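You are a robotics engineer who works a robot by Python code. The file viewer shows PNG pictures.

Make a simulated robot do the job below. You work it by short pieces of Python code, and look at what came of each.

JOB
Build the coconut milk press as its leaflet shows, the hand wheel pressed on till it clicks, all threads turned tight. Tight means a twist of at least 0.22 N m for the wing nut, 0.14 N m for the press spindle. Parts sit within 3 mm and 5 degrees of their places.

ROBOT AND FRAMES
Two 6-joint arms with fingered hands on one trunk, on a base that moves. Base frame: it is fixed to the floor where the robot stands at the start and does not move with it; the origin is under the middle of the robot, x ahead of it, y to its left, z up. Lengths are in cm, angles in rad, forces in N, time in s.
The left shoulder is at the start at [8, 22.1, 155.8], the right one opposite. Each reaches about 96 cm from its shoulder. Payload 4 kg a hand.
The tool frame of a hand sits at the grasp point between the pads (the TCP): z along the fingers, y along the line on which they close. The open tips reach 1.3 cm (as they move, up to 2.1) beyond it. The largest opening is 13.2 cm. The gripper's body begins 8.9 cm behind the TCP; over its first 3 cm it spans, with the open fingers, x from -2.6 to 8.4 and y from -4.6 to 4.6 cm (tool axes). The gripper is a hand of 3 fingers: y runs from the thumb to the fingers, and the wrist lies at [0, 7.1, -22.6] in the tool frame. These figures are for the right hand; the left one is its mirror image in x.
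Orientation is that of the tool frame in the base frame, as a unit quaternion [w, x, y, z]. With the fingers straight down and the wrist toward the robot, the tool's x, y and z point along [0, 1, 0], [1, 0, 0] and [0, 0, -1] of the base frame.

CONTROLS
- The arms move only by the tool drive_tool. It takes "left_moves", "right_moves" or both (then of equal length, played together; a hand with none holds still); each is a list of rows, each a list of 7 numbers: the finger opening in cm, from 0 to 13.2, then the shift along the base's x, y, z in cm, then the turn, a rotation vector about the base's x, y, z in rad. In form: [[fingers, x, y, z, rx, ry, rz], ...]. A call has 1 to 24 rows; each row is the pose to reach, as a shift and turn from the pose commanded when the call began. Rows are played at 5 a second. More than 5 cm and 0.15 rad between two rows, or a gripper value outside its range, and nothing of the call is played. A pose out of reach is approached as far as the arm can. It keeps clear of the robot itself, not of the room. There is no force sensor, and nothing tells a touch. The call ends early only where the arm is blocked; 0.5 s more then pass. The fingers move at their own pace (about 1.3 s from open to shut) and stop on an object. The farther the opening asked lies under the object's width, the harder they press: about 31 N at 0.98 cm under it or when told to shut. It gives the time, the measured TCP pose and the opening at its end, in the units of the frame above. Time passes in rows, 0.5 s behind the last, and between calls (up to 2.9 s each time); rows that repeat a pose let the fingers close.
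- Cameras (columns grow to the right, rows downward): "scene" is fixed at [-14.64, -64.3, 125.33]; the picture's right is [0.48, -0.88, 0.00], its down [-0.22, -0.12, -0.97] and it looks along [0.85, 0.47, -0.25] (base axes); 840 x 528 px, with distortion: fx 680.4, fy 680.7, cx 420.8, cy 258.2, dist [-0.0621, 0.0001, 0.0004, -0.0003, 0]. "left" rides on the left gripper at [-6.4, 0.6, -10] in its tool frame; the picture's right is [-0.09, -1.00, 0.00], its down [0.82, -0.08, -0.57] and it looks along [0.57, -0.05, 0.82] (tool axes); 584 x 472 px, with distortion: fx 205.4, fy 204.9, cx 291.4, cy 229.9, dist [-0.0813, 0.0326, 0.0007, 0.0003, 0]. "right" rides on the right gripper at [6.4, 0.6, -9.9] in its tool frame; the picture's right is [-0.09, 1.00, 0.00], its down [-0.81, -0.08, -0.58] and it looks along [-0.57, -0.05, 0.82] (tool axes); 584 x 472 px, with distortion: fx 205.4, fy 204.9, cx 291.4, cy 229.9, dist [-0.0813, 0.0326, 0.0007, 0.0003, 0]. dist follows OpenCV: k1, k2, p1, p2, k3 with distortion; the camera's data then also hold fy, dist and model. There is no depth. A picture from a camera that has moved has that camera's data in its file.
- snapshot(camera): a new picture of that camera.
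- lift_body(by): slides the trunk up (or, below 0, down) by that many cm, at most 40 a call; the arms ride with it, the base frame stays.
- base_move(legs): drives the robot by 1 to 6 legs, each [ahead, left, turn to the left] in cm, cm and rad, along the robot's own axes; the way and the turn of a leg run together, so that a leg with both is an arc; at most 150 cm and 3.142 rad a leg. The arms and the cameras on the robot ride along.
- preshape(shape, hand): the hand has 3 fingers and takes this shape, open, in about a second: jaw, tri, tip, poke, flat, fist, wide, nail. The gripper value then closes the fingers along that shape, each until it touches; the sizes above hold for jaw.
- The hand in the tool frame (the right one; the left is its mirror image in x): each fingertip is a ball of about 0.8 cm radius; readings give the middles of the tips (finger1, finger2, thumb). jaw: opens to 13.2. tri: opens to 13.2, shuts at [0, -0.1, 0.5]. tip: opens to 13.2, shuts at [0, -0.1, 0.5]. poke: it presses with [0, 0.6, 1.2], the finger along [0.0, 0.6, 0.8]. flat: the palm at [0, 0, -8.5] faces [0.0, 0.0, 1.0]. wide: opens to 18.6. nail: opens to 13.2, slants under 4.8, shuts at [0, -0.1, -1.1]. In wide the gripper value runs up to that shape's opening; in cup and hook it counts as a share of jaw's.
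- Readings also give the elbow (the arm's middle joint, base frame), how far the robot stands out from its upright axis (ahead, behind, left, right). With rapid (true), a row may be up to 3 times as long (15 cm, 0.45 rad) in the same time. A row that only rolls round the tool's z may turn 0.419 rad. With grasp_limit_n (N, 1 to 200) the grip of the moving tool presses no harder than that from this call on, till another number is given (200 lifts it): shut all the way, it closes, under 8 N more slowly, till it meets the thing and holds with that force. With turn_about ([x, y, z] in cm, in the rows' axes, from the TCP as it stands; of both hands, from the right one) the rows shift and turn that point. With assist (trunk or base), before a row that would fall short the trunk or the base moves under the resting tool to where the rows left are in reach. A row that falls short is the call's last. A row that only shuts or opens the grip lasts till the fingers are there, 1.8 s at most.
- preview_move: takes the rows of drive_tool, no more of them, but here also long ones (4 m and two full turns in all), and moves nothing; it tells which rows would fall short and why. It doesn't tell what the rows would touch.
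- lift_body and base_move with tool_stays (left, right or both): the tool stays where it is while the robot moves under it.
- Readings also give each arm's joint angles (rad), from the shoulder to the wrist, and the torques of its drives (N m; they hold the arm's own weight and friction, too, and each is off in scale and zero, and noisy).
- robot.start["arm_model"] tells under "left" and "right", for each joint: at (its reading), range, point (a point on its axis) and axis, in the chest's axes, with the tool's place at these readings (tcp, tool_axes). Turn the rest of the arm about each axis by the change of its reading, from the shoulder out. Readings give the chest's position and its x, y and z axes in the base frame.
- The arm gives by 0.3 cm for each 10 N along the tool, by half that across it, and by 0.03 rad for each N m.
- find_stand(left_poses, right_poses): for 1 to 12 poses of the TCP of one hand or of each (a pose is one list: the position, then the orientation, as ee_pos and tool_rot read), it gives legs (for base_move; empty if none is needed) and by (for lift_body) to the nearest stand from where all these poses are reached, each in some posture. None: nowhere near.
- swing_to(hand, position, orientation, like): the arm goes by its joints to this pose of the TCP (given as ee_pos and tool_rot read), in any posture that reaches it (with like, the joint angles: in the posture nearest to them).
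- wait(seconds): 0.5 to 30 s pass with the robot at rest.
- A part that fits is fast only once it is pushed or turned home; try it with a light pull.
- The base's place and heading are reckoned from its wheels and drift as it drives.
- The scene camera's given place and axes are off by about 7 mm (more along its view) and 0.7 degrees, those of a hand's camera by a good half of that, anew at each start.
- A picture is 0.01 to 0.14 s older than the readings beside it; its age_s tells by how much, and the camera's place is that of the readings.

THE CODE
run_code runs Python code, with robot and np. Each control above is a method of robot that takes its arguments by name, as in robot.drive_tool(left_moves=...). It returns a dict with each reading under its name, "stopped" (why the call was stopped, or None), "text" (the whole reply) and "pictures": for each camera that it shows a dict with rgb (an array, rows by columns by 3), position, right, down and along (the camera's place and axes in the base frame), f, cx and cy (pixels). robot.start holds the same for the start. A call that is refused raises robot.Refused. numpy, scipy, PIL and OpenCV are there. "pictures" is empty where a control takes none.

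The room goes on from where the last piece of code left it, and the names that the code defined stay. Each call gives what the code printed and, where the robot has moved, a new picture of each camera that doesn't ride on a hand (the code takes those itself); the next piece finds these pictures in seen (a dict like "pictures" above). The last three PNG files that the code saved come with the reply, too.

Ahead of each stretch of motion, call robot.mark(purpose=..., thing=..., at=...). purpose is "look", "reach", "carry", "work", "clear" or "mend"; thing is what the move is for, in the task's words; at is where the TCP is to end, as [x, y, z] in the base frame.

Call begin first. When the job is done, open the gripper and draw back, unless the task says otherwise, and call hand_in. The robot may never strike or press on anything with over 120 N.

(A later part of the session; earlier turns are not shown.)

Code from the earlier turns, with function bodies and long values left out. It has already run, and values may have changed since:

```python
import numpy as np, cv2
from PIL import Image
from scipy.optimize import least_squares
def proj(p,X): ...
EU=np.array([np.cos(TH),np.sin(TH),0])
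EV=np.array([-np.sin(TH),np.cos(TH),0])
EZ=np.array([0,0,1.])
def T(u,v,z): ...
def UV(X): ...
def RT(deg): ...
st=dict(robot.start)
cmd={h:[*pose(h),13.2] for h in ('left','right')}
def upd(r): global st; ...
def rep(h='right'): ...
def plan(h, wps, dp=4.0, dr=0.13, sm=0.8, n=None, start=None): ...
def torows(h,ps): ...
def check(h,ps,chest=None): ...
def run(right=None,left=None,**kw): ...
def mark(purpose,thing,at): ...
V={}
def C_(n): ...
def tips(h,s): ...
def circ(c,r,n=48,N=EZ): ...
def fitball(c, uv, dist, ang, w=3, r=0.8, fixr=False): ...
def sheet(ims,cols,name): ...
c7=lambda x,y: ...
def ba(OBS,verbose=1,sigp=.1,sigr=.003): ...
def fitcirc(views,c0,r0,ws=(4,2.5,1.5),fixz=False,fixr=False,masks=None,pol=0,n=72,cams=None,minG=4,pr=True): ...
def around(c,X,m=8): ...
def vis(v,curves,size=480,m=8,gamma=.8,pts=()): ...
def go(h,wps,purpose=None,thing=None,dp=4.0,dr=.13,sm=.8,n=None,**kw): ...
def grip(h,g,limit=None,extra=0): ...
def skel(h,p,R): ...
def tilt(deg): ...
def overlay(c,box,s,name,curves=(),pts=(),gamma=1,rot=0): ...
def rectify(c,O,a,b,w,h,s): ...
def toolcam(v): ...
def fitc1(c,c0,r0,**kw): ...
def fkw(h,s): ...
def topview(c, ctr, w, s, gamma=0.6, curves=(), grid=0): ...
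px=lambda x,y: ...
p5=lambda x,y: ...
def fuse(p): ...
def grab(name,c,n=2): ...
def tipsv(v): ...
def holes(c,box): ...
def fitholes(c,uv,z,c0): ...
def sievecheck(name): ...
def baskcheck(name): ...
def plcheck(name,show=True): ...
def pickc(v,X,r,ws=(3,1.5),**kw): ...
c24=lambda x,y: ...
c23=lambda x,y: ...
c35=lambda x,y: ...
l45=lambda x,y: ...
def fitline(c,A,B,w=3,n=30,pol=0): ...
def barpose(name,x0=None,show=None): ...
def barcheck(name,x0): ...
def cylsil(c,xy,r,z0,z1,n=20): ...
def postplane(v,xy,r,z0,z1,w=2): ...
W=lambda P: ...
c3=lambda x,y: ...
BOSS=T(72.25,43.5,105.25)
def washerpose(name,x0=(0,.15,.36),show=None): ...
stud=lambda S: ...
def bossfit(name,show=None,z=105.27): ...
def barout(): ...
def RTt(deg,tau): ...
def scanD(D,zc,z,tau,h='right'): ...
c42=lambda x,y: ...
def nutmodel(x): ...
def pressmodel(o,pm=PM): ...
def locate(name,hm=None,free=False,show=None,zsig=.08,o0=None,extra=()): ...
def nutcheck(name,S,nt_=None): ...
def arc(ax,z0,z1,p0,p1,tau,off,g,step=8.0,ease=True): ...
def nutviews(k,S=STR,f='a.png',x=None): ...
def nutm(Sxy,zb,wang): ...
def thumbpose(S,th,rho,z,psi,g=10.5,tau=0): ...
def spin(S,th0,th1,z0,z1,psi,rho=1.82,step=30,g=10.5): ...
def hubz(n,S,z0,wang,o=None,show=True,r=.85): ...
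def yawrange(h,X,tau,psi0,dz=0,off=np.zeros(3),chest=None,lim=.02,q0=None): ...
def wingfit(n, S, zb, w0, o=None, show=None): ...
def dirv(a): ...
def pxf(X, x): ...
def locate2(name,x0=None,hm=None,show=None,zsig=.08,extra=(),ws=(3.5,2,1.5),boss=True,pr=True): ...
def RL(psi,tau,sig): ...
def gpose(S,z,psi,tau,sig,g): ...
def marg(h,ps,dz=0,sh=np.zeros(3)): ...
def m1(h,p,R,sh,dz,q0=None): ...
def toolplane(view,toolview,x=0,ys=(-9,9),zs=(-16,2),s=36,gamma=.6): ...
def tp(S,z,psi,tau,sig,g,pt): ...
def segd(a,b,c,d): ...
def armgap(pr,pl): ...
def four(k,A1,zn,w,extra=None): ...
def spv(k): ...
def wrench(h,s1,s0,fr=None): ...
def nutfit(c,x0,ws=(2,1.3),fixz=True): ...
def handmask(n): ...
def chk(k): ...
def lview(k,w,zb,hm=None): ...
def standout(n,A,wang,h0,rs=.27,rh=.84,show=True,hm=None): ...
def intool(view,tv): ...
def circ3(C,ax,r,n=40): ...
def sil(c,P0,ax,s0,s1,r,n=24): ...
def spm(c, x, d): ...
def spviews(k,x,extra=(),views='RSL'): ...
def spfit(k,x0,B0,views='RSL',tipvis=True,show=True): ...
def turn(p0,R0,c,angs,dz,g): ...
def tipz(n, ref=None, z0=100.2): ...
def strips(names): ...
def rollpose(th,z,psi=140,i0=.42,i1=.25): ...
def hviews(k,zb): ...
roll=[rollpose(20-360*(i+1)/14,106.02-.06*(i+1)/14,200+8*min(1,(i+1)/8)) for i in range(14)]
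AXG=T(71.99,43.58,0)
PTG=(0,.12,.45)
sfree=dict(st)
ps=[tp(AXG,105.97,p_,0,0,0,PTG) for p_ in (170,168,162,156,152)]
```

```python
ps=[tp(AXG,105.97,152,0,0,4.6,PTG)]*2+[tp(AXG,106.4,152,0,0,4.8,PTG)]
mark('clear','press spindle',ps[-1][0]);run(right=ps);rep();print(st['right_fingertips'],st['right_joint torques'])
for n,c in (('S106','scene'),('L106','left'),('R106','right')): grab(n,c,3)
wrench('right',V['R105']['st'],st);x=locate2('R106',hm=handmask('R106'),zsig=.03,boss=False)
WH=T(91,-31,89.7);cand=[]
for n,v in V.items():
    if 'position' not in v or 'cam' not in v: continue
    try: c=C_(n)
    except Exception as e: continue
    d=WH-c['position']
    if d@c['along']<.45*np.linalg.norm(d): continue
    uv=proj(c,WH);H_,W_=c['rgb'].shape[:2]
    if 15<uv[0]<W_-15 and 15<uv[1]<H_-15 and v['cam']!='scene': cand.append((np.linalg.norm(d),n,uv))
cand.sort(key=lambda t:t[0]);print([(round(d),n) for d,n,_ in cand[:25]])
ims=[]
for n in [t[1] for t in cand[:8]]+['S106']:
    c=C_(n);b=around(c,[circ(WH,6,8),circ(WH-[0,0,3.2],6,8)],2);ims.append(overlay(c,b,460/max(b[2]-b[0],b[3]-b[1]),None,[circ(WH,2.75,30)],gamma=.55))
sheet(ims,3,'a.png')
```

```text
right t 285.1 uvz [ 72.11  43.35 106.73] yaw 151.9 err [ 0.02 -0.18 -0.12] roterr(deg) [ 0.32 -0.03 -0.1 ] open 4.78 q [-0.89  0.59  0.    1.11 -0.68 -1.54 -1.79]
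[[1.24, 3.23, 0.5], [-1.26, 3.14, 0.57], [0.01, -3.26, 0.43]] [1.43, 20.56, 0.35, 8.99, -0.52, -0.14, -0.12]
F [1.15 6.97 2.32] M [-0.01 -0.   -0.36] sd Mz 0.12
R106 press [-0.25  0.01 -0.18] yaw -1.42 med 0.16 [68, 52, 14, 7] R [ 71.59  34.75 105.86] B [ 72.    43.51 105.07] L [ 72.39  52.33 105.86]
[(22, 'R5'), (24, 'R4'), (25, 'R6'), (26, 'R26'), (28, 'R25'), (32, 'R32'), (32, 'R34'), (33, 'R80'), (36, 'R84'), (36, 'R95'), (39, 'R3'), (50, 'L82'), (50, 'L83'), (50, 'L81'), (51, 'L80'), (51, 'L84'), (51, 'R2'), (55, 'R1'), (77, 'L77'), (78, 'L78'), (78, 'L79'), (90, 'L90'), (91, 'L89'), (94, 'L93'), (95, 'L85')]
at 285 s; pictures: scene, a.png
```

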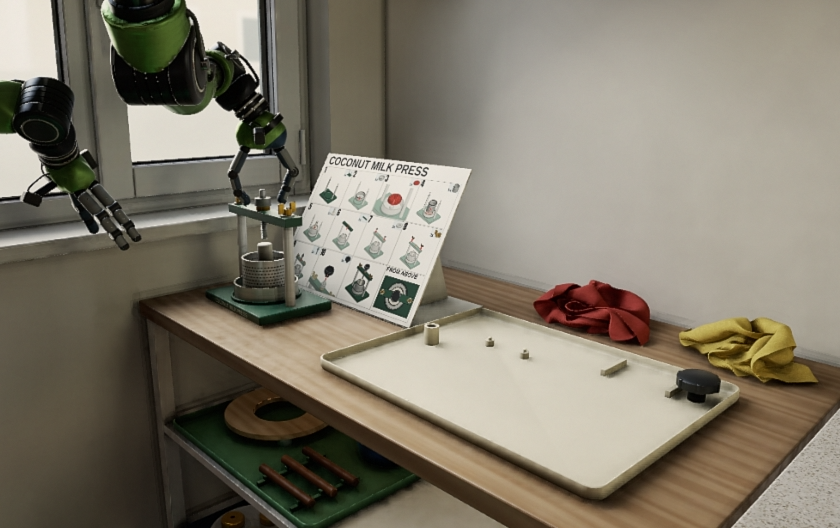

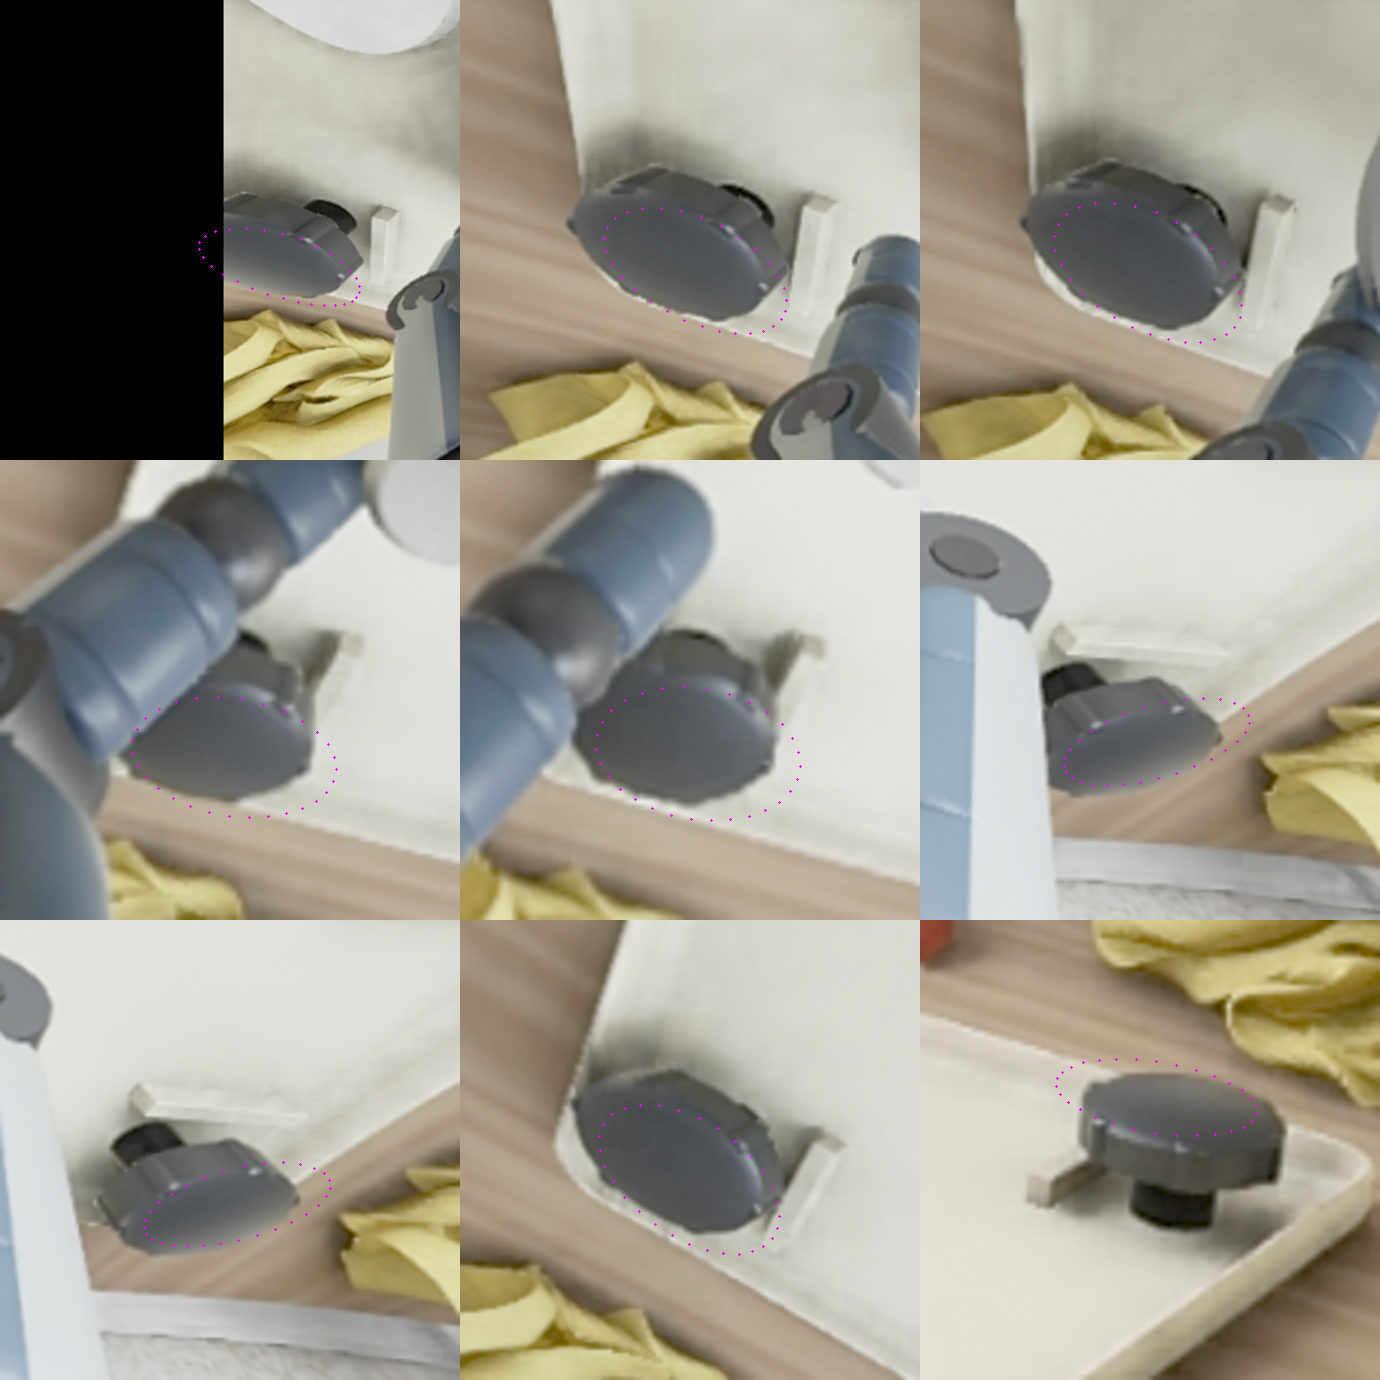

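```python
def whm(c,y):
    # y: u,v, rim radius, rim bottom z, rim top z, hub radius, base z
    A=T(y[0],y[1],0)
    return [circ(A+[0,0,y[3]],y[2],48),circ(A+[0,0,y[4]],y[2],48),circ(A+[0,0,y[6]],y[5],24)]+sil(c,A+[0,0,y[6]],EZ,0,y[3]-y[6],y[5],6)
def darkmask(c,b):
    im=c['rgb'].astype(float);g=im.mean(2);return g
from scipy.spatial import ConvexHull
def outline(c,y):
    A=T(y[0],y[1],0)
    P=np.vstack([circ(A+[0,0,y[3]],y[2],72),circ(A+[0,0,y[4]],y[2],72),circ(A+[0,0,y[4]+y[7]*.6],y[2]*.65,72),circ(A+[0,0,y[4]+y[7]*.92],y[2]*.3,72)])
    Q=np.vstack([circ(A+[0,0,y[6]],y[5],36),circ(A+[0,0,y[3]],y[5],36)]);return proj(c,P),proj(c,Q)
def render(c,y,b,s=6):
    P,Q=outline(c,y);m=np.zeros(((b[3]-b[1])*s,(b[2]-b[0])*s),np.uint8)
    for X in (P,Q): cv2.fillConvexPoly(m,(((X[ConvexHull(X).vertices]+.5-b[:2])*s-.5)*16).round().astype(np.int32),255,cv2.LINE_AA,4)
    return cv2.resize(cv2.GaussianBlur(m.astype(np.float32)/255,(0,0),s*.6),(b[2]-b[0],b[3]-b[1]),interpolation=cv2.INTER_AREA)
names=['R4','R6','R80','R34','R84','S106'];dat=[]
y=np.array([90.7,-31.6,2.75,88.1,89.3,1.1,86.55,.3])
for n in names:
    c=C_(n);b=around(c,[circ(T(90.7,-31.6,90),3.6,8),circ(T(90.7,-31.6,86.4),3.0,8)],2);im=c['rgb'][b[1]:b[3],b[0]:b[2]].astype(float)
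    m=np.clip((105-im[...,0])/40+.5,0,1)*np.clip((im[...,2]-im[...,0]+14)/8,0,1) if n[0]=='R' else np.clip((62-im[...,0])/30+.5,0,1)*np.clip((im[...,2]-im[...,0]+14)/8,0,1)
    dat.append((c,np.array(b),m))
res=lambda z:np.concatenate([(render(c,z[:8],b)-m).ravel() for c,b,m in dat]+[[(z[6]-86.55)*30]])
s=least_squares(res,y,diff_step=None,x_scale=.1,jac=lambda z:np.array([(res(z+.03*e)-res(z-.03*e))/.06 for e in np.eye(8)]).T,max_nfev=25);yw=s.x;print(yw)
ims=[]
for c,b,m in dat: ims.append(overlay(c,tuple(b),460/max(b[2]-b[0],b[3]-b[1]),None,whm(c,yw),gamma=.55))
sheet(ims,3,'a.png')
```

```text
code162:14: RuntimeWarning: invalid value encountered in cast
  for X in (P,Q): cv2.fillConvexPoly(m,(((X[ConvexHull(X).vertices]+.5-b[:2])*s-.5)*16).round().astype(np.int32),255,cv2.LINE_AA,4)
[ 90.7  -31.82   2.77  88.26  89.53   1.28  86.51   0.3 ]
at 285 s; pictures: a.png
```

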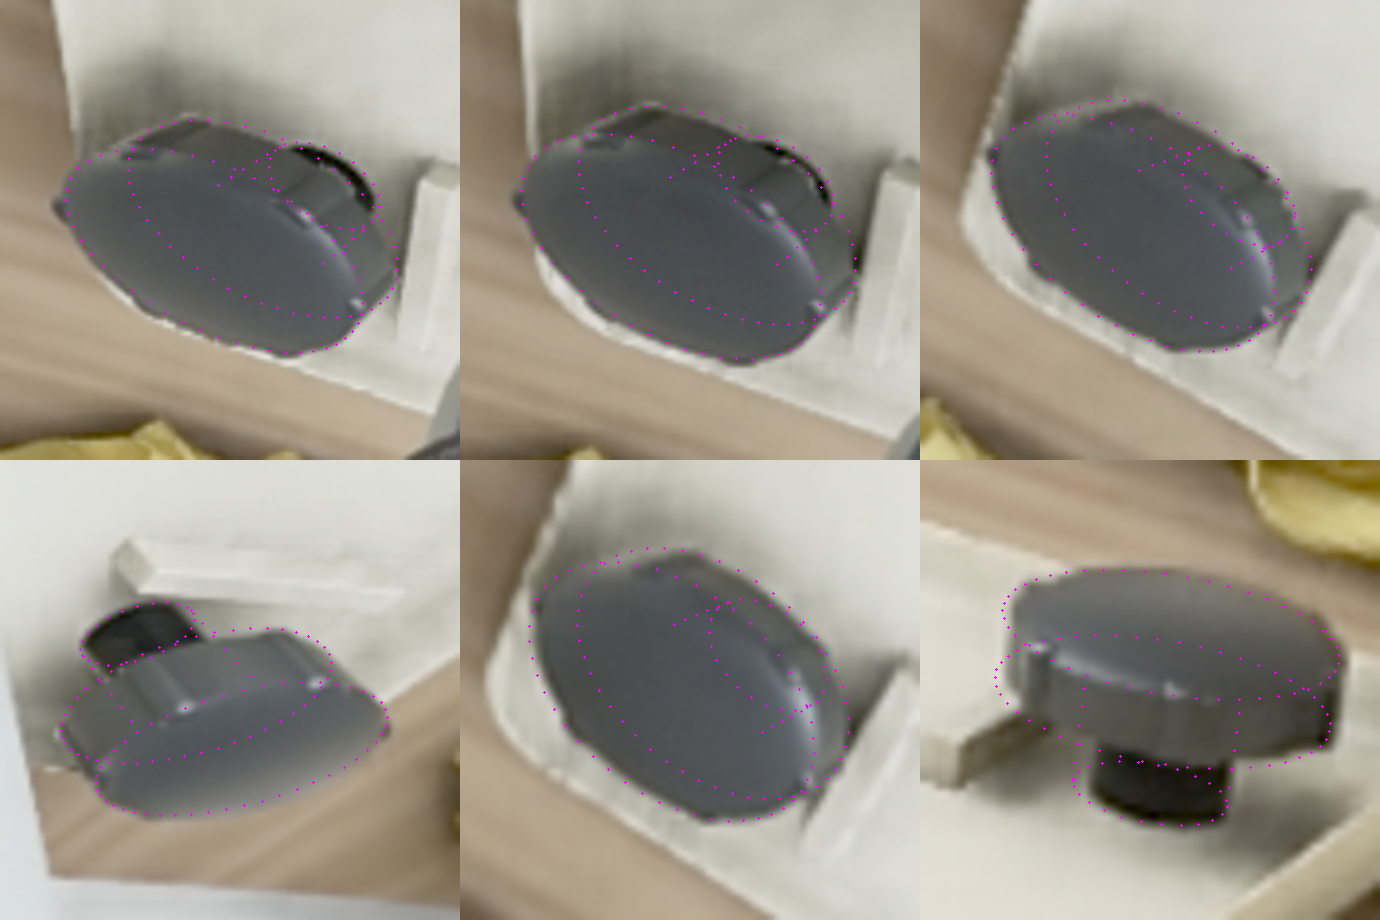

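```python
def tv(n,z,box,s=34):
    c=C_(n);uu,vv=np.meshgrid(np.arange(box[1],box[0],-1/s),np.arange(box[3],box[2],-1/s),indexing='ij')
    X=uu.reshape(-1,1)*EU+vv.reshape(-1,1)*EV+z*EZ;uv=proj(c,X).astype(np.float32)
    im=cv2.remap(c['rgb'],uv[:,0].reshape(uu.shape),uv[:,1].reshape(uu.shape),cv2.INTER_CUBIC)
    for u in range(box[0],box[1]):
        for v in range(box[2],box[3]): cv2.circle(im,(int((box[3]-v)*s),int((box[1]-u)*s)),3 if u%5==0 and v%5==0 else 1,(255,0,255),-1)
    return Image.fromarray(im)
B=(84,98,-39,-25)
sheet([tv(n,z,B,32) for z in (87.5,88.0,88.5) for n in ('R80','R6','S106')],3,'a.png')
WH=T(90.7,-31.85,88.9)
for dz in (-16,-18,-20,-22,-24):
    print(dz,'wheel',yawrange('right',WH+[0,0,.45],0,135,dz),yawrange('right',WH+[0,0,.45],8,135,dz),yawrange('right',WH+[0,0,.45],-6,135,dz),'boss',yawrange('right',np.r_[BOSS[:2],109.5],0,185,dz),yawrange('right',np.r_[BOSS[:2],113],0,185,dz))
print(st['trunk travel left (down, up)'])
```

```text
-16 wheel [114, 144] None [102, 144] boss [140, 212] [146, 212]
-18 wheel [105, 144] None [96, 144] boss [143, 212] [149, 212]
-20 wheel [96, 144] [120, 144] [90, 144] boss [146, 212] [152, 209]
-22 wheel [90, 144] [105, 144] [87, 144] boss [152, 212] [158, 209]
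-24 wheel [84, 144] [93, 144] [81, 144] boss [155, 209] [161, 209]
[-83.6, 0.4]
at 285 s; pictures: a.png
```

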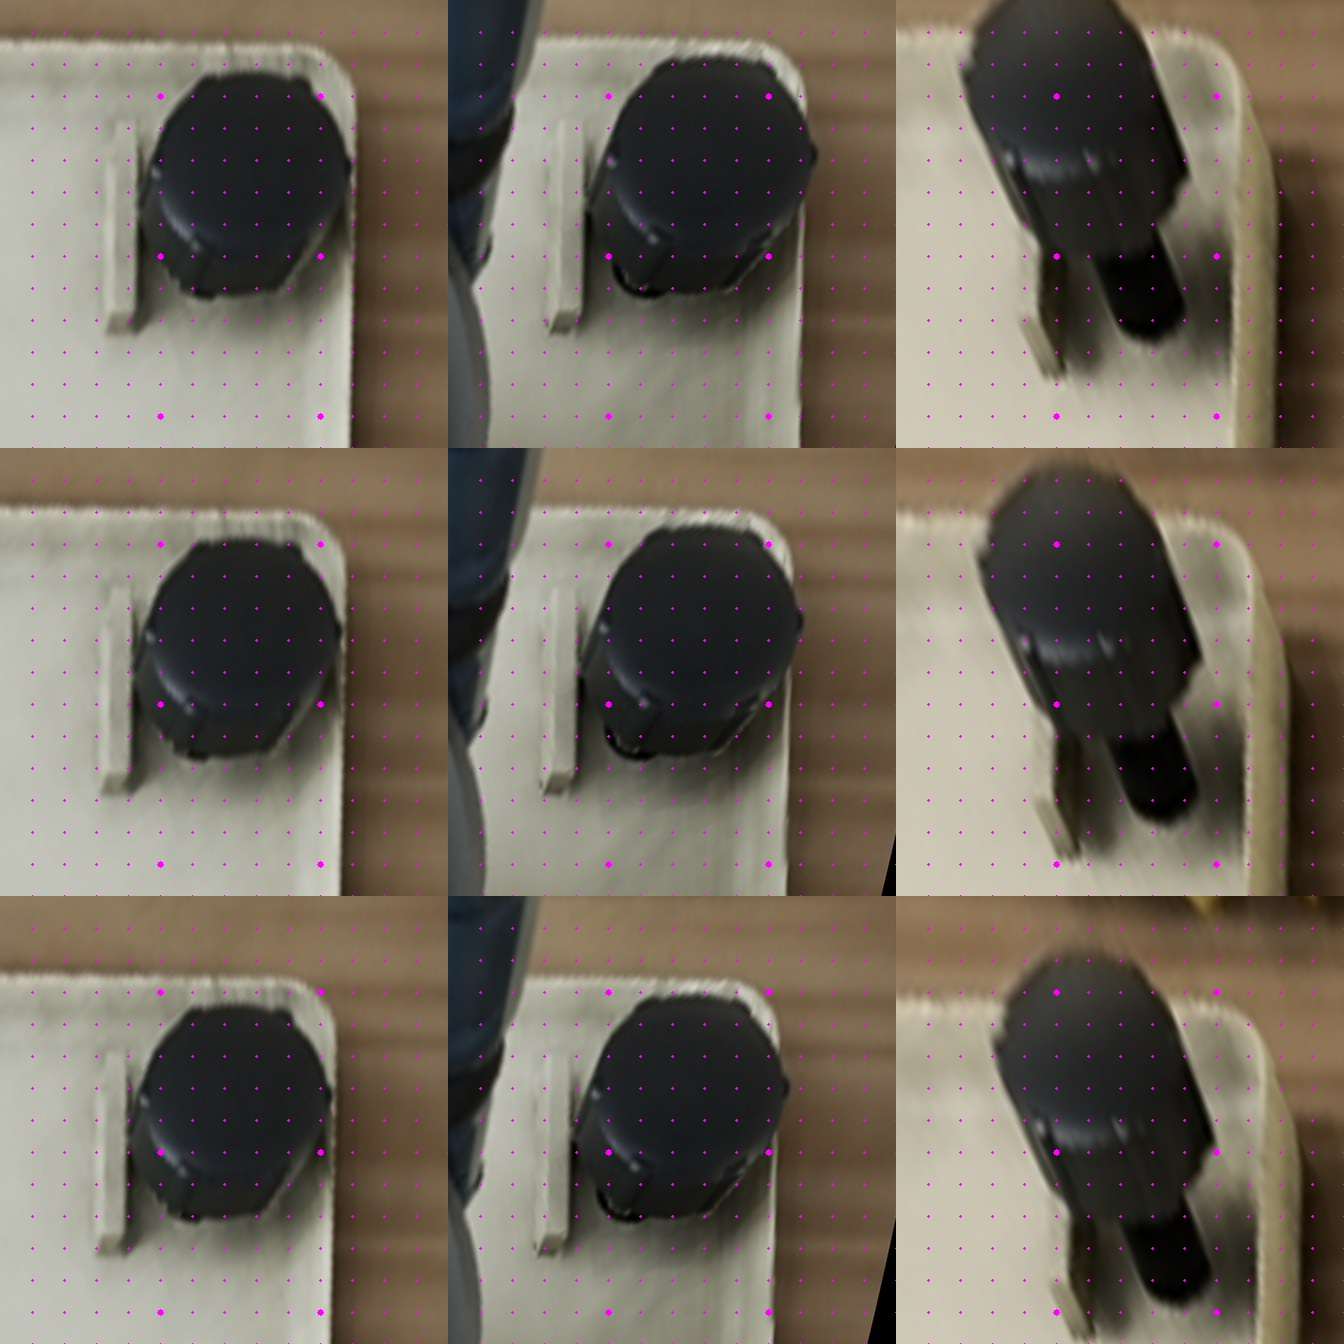

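```python
def pr_sk(h,P,dz=0):
    s=skel(h,*P[:2]);print(h,'m %.2f'%s['m'],{k:UV(v+[0,0,dz]).round(1).tolist() for k,v in s.items() if k in('elbow','fore','wrist','palm','cam','tcp')})
    p,R=P[:2];g=P[2];print('   thumb knuckle',UV(p+R@[0,-(5.4+.3*g),-4]+[0,0,dz]),'thumb tip',UV(p+R@[0,-(g/2+1.7),.4]+[0,0,dz]))
pr_sk('left',cmd['left'],-17)
for P in [(T(44,50,110),tilt(20)@RT(250),10),(T(46,49,112),tilt(20)@RT(235),10),(T(45,49,112),tilt(15)@RT(225),10),(T(47,47,113),tilt(20)@RT(215),10)]:
    pr_sk('left',P,-17)
print(st['stands out'],st['robot x, y, heading'])
```

```text
left m 0.25 {'elbow': [5.5, 57.4, 113.7], 'fore': [14.9, 52.7, 108.8], 'wrist': [35.6, 42.4, 106.2], 'palm': [40.2, 49.5, 96.7], 'cam': [35.4, 48.7, 92.0], 'tcp': [45.6, 49.5, 86.0]}
   thumb knuckle [43.49 58.85 89.42] thumb tip [45.52 57.79 85.51]
left m 0.02 {'elbow': [3.0, 57.9, 116.3], 'fore': [13.0, 53.2, 112.8], 'wrist': [34.0, 43.4, 113.4], 'palm': [39.9, 50.0, 104.3], 'cam': [34.7, 51.6, 100.3], 'tcp': [44.0, 50.0, 93.0]}
   thumb knuckle [45.33 57.89 97.74] thumb tip [46.29 56.3  93.41]
left m -0.02 {'elbow': [3.2, 57.5, 115.9], 'fore': [13.4, 52.9, 113.0], 'wrist': [34.5, 43.2, 114.8], 'palm': [41.9, 49.0, 106.3], 'cam': [37.3, 52.2, 102.5], 'tcp': [46.0, 49.0, 95.0]}
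   thumb knuckle [ 49.16  55.88 100.41] thumb tip [49.75 54.49 95.94]
left m -0.04 {'elbow': [1.7, 54.8, 116.4], 'fore': [12.3, 51.3, 113.5], 'wrist': [34.3, 44.0, 115.5], 'palm': [41.9, 49.0, 106.6], 'cam': [37.6, 53.1, 103.4], 'tcp': [45.0, 49.0, 95.0]}
   thumb knuckle [ 49.7   54.94 100.4 ] thumb tip [49.68 53.74 95.84]
left m -0.04 {'elbow': [3.9, 59.9, 116.4], 'fore': [13.7, 54.4, 113.5], 'wrist': [33.8, 42.9, 115.2], 'palm': [42.9, 47.0, 107.3], 'cam': [39.7, 51.9, 104.0], 'tcp': [47.0, 47.0, 96.0]}
   thumb knuckle [ 52.1   51.82 102.11] thumb tip [52.29 50.84 97.5 ]
[57.8, 29.0, 41.4, 31.9] [27.13, 15.96, -0.319]
at 285 s; pictures: none, as the robot has not moved
```

```python
rep('left')
for n in ('L96','L100','L101','L102','L103','L106'): print(n,V[n]['st']['left_joint torques'],V[n]['st']['left_joint angles'],V[n]['st']['stands out'],UV(V[n]['st']['left_elbow']))
def wallview(n,v,box=(-20,100,60,160),s=5.5):
    c=C_(n);zz,uu=np.meshgrid(np.arange(box[3],box[2],-1/s),np.arange(box[0],box[1],1/s),indexing='ij')
    X=uu.reshape(-1,1)*EU+zz.reshape(-1,1)*EZ+v*EV;d=X-c['position'];ok=d@c['along']>.42*np.linalg.norm(d,axis=1)
    uv=proj(c,X).astype(np.float32);uv[~ok]=-10
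    im=cv2.remap(c['rgb'],uv[:,0].reshape(uu.shape),uv[:,1].reshape(uu.shape),cv2.INTER_LINEAR)
    for u in range(box[0],box[1],10):
        for z in range(box[2],box[3],10): cv2.circle(im,(int((u-box[0])*s),int((box[3]-z)*s)),3 if u==0 or z==100 else 1,(255,0,255),-1)
    return Image.fromarray(im)
Xe=T(8,63.5,125);cand=[]
for n,v in V.items():
    if 'cam' not in v: continue
    try: c=C_(n)
    except: continue
    d=Xe-c['position'];cs=d@c['along']/np.linalg.norm(d)
    if cs>.45:
        uv=proj(c,Xe);H_,W_=c['rgb'].shape[:2]
        if 0<uv[0]<W_ and 0<uv[1]<H_: cand.append((n,round(np.linalg.norm(d)),uv.round()))
print(cand)
sheet([wallview(n,63.5) for n in ['S106','L85','L91']+[t[0] for t in cand[:3]]],2,'a.png')
```

```text
left t 285.1 uvz [ 45.86  49.31 102.92] yaw -88.0 err [ 0.26 -0.19 -0.08] roterr(deg) [0.24 0.04 0.22] open 13.18 q [-0.47 -0.86  0.    2.32 -0.81 -1.5  -0.8 ]
L96 [-0.88, -2.48, -0.1, 7.31, -0.73, -0.07, 0.62] [-0.367, -0.691, 0.0, 2.412, -0.805, -1.604, -1.066] [57.0, 29.0, 36.5, 32.0] [  9.55  53.09 126.94]
L100 [-0.93, -2.22, -0.3, 7.33, -0.68, -0.12, 0.58] [-0.37, -0.688, 0.0, 2.41, -0.806, -1.609, -1.065] [55.9, 29.0, 36.6, 32.0] [  9.35  53.34 126.88]
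L101 [-0.65, -4.16, -0.29, 6.8, -0.75, -0.17, 0.59] [-0.468, -0.862, 0.0, 2.316, -0.812, -1.492, -0.801] [52.3, 29.0, 41.2, 32.0] [  6.02  57.6  131.07]
L102 [-1.48, -4.51, -0.14, 6.84, -0.72, -0.26, 0.66] [-0.468, -0.862, 0.0, 2.316, -0.812, -1.492, -0.801] [54.6, 29.0, 41.3, 31.9] [  6.11  57.46 130.95]
L103 [-1.04, -4.04, -0.2, 7.01, -0.72, -0.25, 0.64] [-0.473, -0.862, 0.0, 2.316, -0.812, -1.497, -0.799] [54.7, 29.0, 41.5, 31.9] [  6.11  57.53 130.88]
L106 [-1.09, -4.4, -0.14, 6.99, -0.72, -0.23, 0.6] [-0.473, -0.862, 0.0, 2.316, -0.812, -1.497, -0.799] [57.8, 29.0, 41.4, 31.9] [  6.06  57.73 131.02]
[]
at 285 s; pictures: a.png
```

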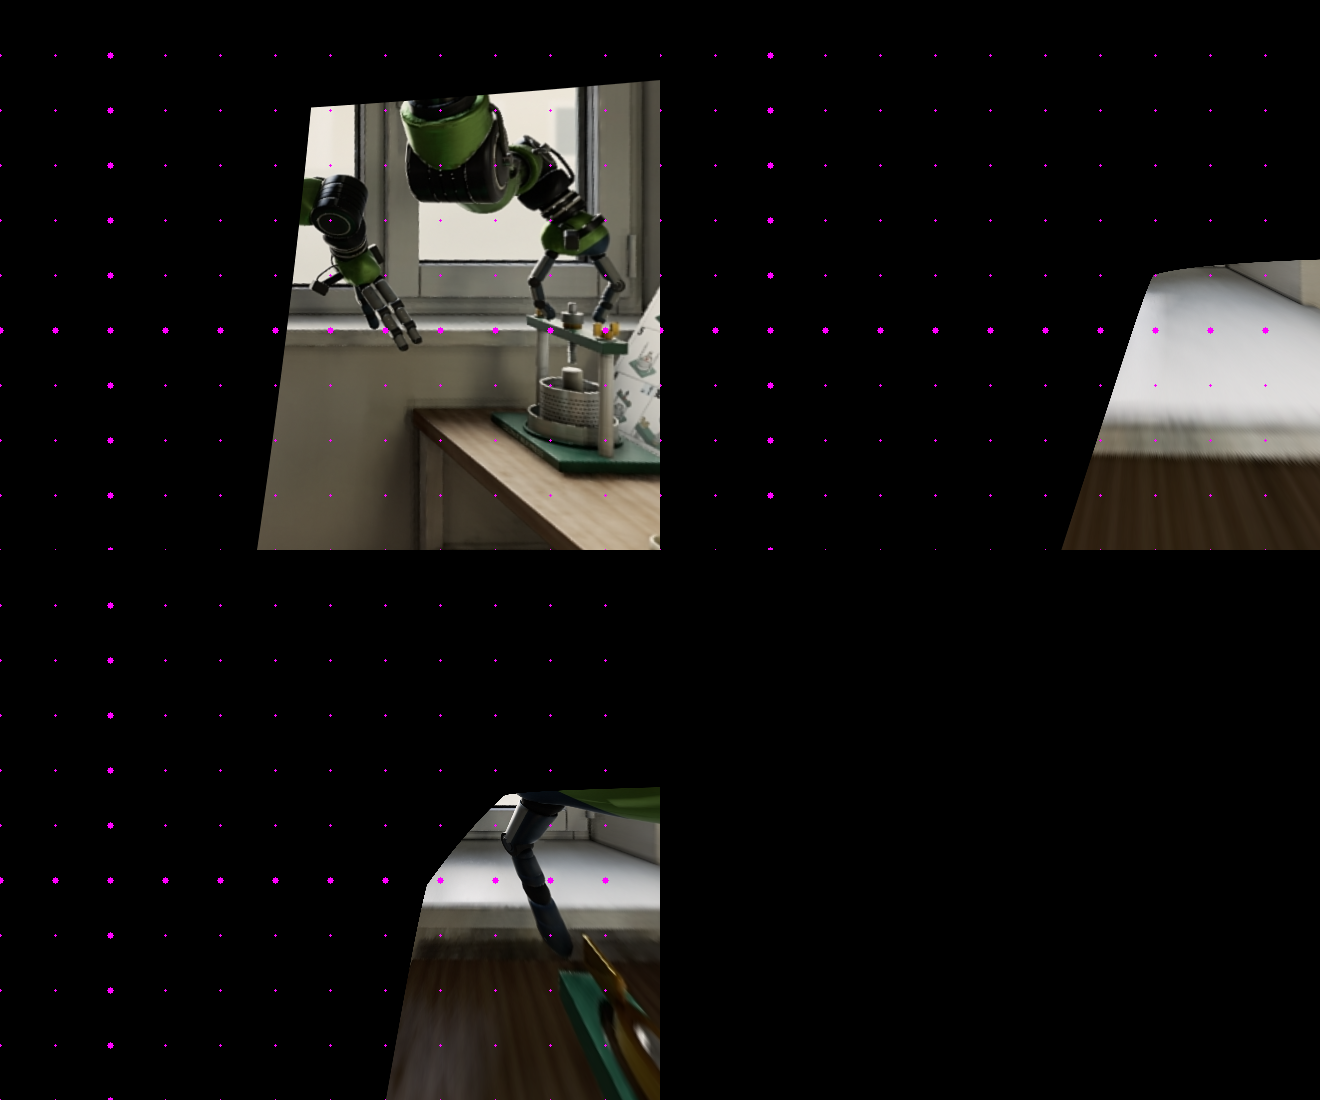

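```python
LP=(T(50,52,105.5),tilt(27)@RT(-88),4.0);pr_sk('left',LP,-17)
pl=plan('left',[(cmd['left'][0]+T(2,.6,1.2),None,8),LP],dp=1.2,sm=.8)
PTW=(0,.1,.45)
HW=tp(WH,109.4,136,0,0,7.0,PTW)
p0,R0,_=cmd['right']
pr=plan('right',[(p0+[0,0,3.6],R0,5.2,2.2),(T(72,30,111.5),RT(150),6),(T(78,0,111),RT(143),7),(T(87,-24,110),RT(137),7),HW],dp=4.4,sm=.8)
pl=pl+[pl[-1]]*(len(pr)-len(pl));print(len(pr),check('right',pr)[0],check('left',pl)[0].min(),min(armgap(a,b)[0] for a,b in zip(pr,pl)))
print([UV(p).round(1).tolist() for p,R,g in pr[:6]])
print(marg('right',pr+[tp(WH,105.9,136,0,0,7,PTW),tp(WH,105.4,136,0,0,7,PTW)])[-2:])
r=robot.preview_move(right_moves=torows('right',pr+[tp(WH,105.4,136,0,0,7,PTW)]));print(r['text'])
```

```text
left m 0.20 {'elbow': [5.8, 47.7, 111.3], 'fore': [16.8, 46.8, 107.9], 'wrist': [40.0, 44.9, 108.7], 'palm': [44.6, 52.0, 99.2], 'cam': [39.8, 51.2, 94.5], 'tcp': [50.0, 52.0, 88.5]}
   thumb knuckle [47.98 58.6  91.96] thumb tip [50.07 55.7  88.08]
22 [0.46 0.43 0.38 0.36 0.34 0.34 0.36 0.38 0.41 0.45 0.48 0.52 0.5  0.44 0.39 0.35 0.32 0.29 0.27 0.25 0.24 0.24] 0.20324247139413965 20.461499935261887
[[72.1, 43.5, 107.7], [72.1, 43.1, 109.1], [72.1, 41.0, 110.4], [72.1, 37.3, 110.9], [72.1, 33.2, 111.2], [72.4, 29.0, 111.4]]
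[0.28 0.29]
every row is in reach
right fingertips at the last pose, as now bent (base frame): [[73.8, -56.1, 105.3], [76.0, -55.0, 105.3], [77.9, -61.3, 105.4]]
at 285 s; pictures: scene
```

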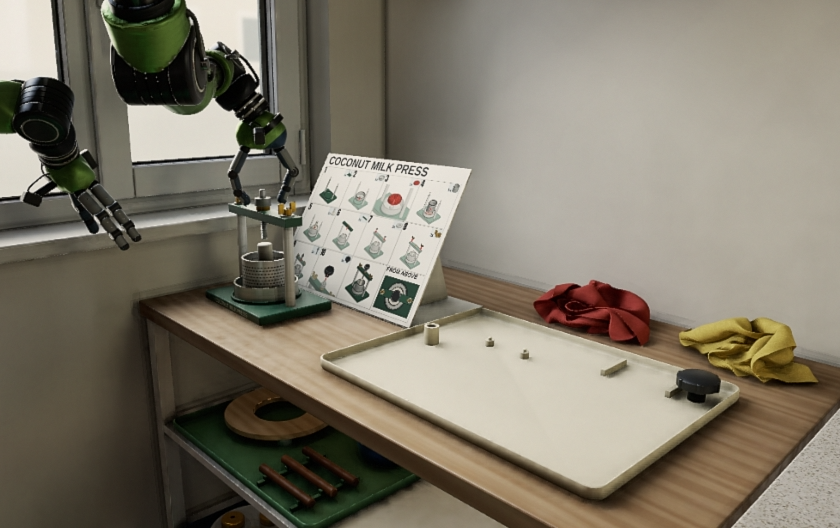

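```python
LP=(T(50.3,50.3,105.5),tilt(27)@RT(-88),4.0);pr_sk('left',LP,-17)
pl=plan('left',[(cmd['left'][0]+T(2.3,.1,1.2),None,8),LP],dp=1.2,sm=.8);pl=pl+[pl[-1]]*(len(pr)-len(pl))
print(min(armgap(a,b)[0] for a,b in zip(pr,pl)))
mark('reach','hand wheel',HW[0]-[0,0,17]);run(right=pr,left=pl);print(st['stands out'],UV(st['left_elbow']))
assert st['stands out'][2]<37
r=upd(robot.lift_body(by=-17))
for h in cmd: cmd[h][0]=cmd[h][0]+[0,0,-17]
rep();rep('left');print(st['chest position'],st['right_fingertips'],st['left_joint torques'])
for n,c in (('S107','scene'),('R107','right')): grab(n,c,3)
sheet([vis('R107',whm(C_('R107'),yw),690,25,gamma=.55),vis('S107',whm(C_('S107'),yw),690,35,gamma=.55)],2,'a.png')
```

```text
left m 0.21 {'elbow': [6.8, 50.8, 110.9], 'fore': [17.6, 48.3, 107.6], 'wrist': [40.3, 43.2, 108.7], 'palm': [44.9, 50.3, 99.2], 'cam': [40.1, 49.5, 94.5], 'tcp': [50.3, 50.3, 88.5]}
   thumb knuckle [48.28 56.9  91.96] thumb tip [50.37 54.   88.08]
20.309716848768566
[76.4, 29.0, 33.7, 61.8] [  6.72  50.21 127.96]
right t 293.7 uvz [ 90.88 -31.85  92.69] yaw 135.9 err [ 0.11  0.07 -0.16] roterr(deg) [ 0.22 -0.13 -0.12] open 6.91 q [ 0.46  0.78  0.    0.84 -0.23 -0.96 -2.77]
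left t 293.7 uvz [50.62 50.29 88.6 ] yaw -88.1 err [ 0.32 -0.01  0.1 ] roterr(deg) [0.27 0.04 0.1 ] open 4.03 q [-0.2  -0.75  0.    2.36 -0.79 -1.41 -1.1 ]
[27.37, 15.68, 141.44] [[1.16, 4.18, 0.5], [-1.23, 4.37, 0.56], [0.0, -4.33, 0.43]] [-1.11, -3.37, -0.16, 7.28, -0.81, -0.08, 0.63]
at 294 s; pictures: scene, a.png
```

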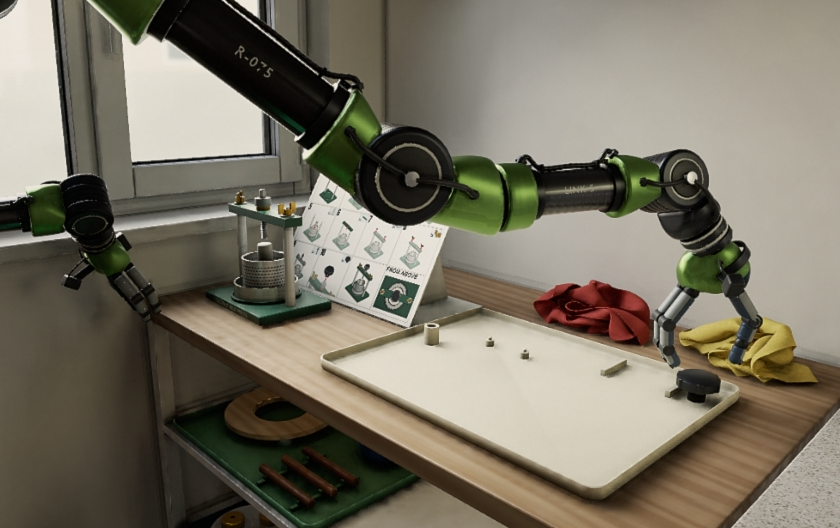

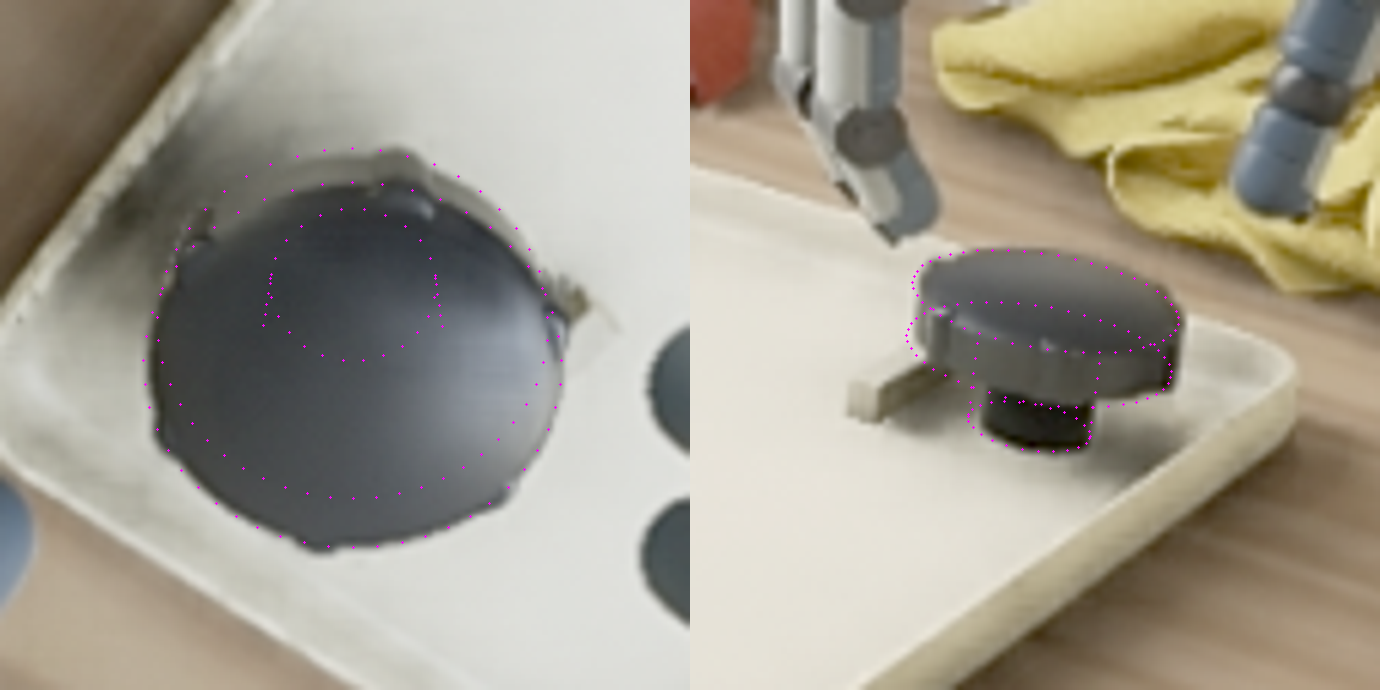

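```python
WC=T(90.62,-31.90,0)
ps=[tp(WC,z,136,0,0,g,PTW) for z,g in ((91.4,6.9),(90.0,6.7),(89.15,6.4),(88.88,6.0))]
print(check('right',ps)[0])
mark('reach','hand wheel',ps[-1][0]);run(right=ps);rep();print(st['right_fingertips'],st['right_joint torques'])
for n,c in (('S108','scene'),('R108','right')): grab(n,c,3)
print([UV(t) for t in tipsv('R108')])
sheet([vis('R108',whm(C_('R108'),yw),690,35,gamma=.55),vis('S108',whm(C_('S108'),yw),690,20,gamma=.55)],2,'a.png')
```

```text
[0.25 0.26 0.28 0.28]
right t 295.1 uvz [ 90.64 -31.98  89.13] yaw 135.7 err [-0.05 -0.01 -0.2 ] roterr(deg) [ 0.38 -0.17 -0.34] open 5.98 q [ 0.46  0.8   0.    0.71 -0.26 -0.84 -2.73]
[[1.25, 3.79, 0.49], [-1.18, 3.72, 0.45], [0.01, -3.94, 0.44]] [1.01, 24.17, 0.44, 8.97, -0.19, 0.28, -0.01]
[array([ 87.1 , -30.25,  88.65]), array([ 88.85, -28.56,  88.71]), array([ 93.5 , -34.76,  88.7 ])]
at 295 s; pictures: scene, a.png
```

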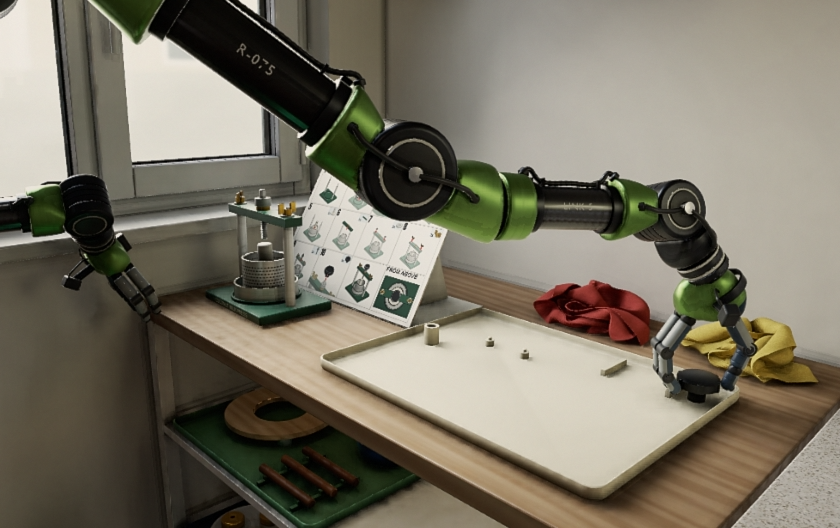

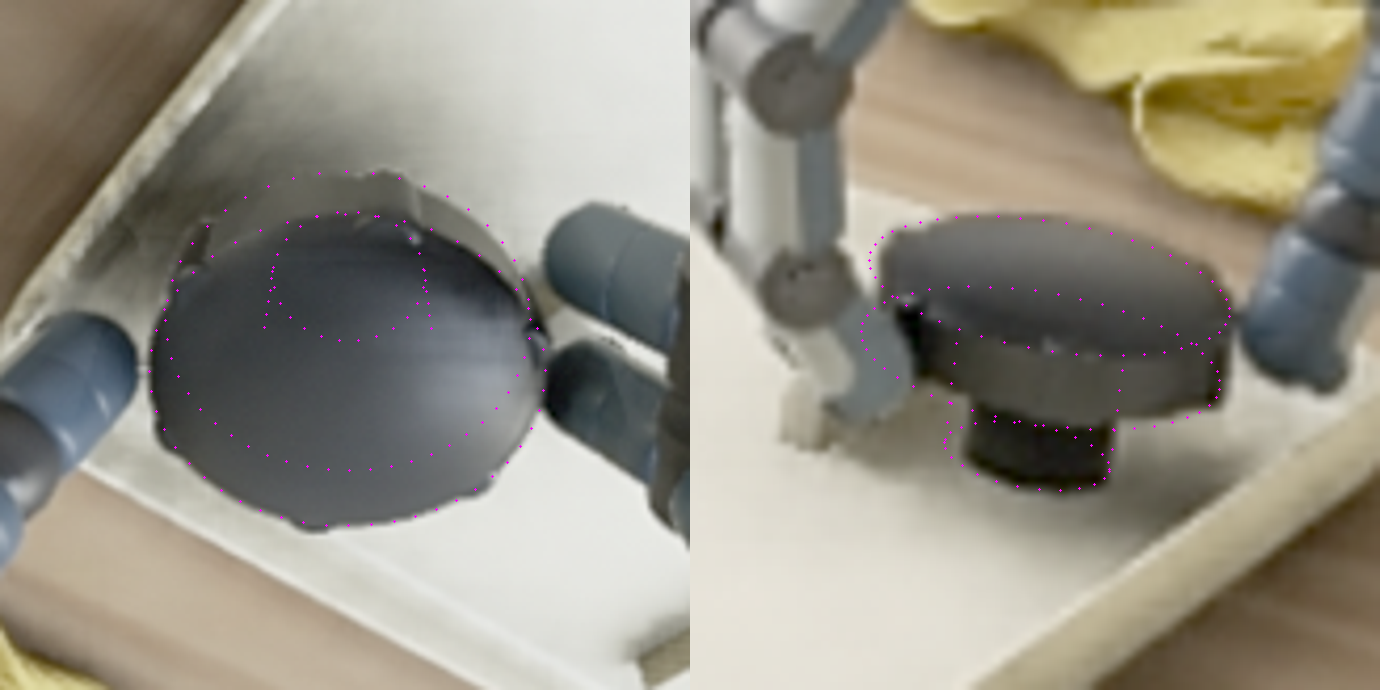

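```python
WC=T(90.72,-31.80,0)
ps=[tp(WC,88.98,136,0,0,g,PTW) for g in (5.7,5.4,0,0,0)]
mark('reach','hand wheel',ps[-1][0]);run(right=ps,grasp_limit_n=200);rep();print(st['right_fingertips'],st['right_joint torques'])
for n,c in (('S109','scene'),('R109','right')): grab(n,c,3)
ims=[vis('R109',whm(C_('R109'),yw),690,35,gamma=.55),vis('S109',whm(C_('S109'),yw),690,20,gamma=.55)]
if 4.4<st['right_opening']<5.6:
    mark('carry','hand wheel',cmd['right'][0]+[0,0,17])
    r=upd(robot.lift_body(by=17))
    for h in cmd: cmd[h][0]=cmd[h][0]+[0,0,17]
    rep();print(st['right_fingertips'],st['right_joint torques'])
    for n,c in (('S110','scene'),('R110','right')): grab(n,c,3)
    y2=yw+np.array([0,0,0,17,17,0,17,0])
    ims+=[vis('R110',whm(C_('R110'),y2),690,35,gamma=.55),vis('S110',whm(C_('S110'),y2),690,20,gamma=.55)]
sheet(ims,2,'a.png')
```

```text
right t 296.5 uvz [ 90.72 -31.96  89.16] yaw 135.7 err [-0.08 -0.09 -0.27] roterr(deg) [ 0.38 -0.17 -0.34] open 4.88 q [ 0.46  0.8   0.    0.7  -0.26 -0.84 -2.73]
[[1.17, 3.3, 0.5], [-1.3, 3.25, 0.56], [0.11, -3.1, 0.32]] [1.08, 23.28, 0.3, 9.25, -0.22, 0.28, 0.03]
right t 299.2 uvz [ 90.83 -32.   106.17] yaw 135.7 err [ 0.04 -0.13 -0.26] roterr(deg) [ 0.38 -0.17 -0.34] open 4.88 q [ 0.46  0.8   0.    0.72 -0.25 -0.85 -2.73]
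[[1.17, 3.3, 0.5], [-1.3, 3.25, 0.56], [0.11, -3.1, 0.32]] [0.87, 24.03, 0.1, 9.21, -0.21, 0.21, -0.09]
at 299 s; pictures: scene, a.png
```

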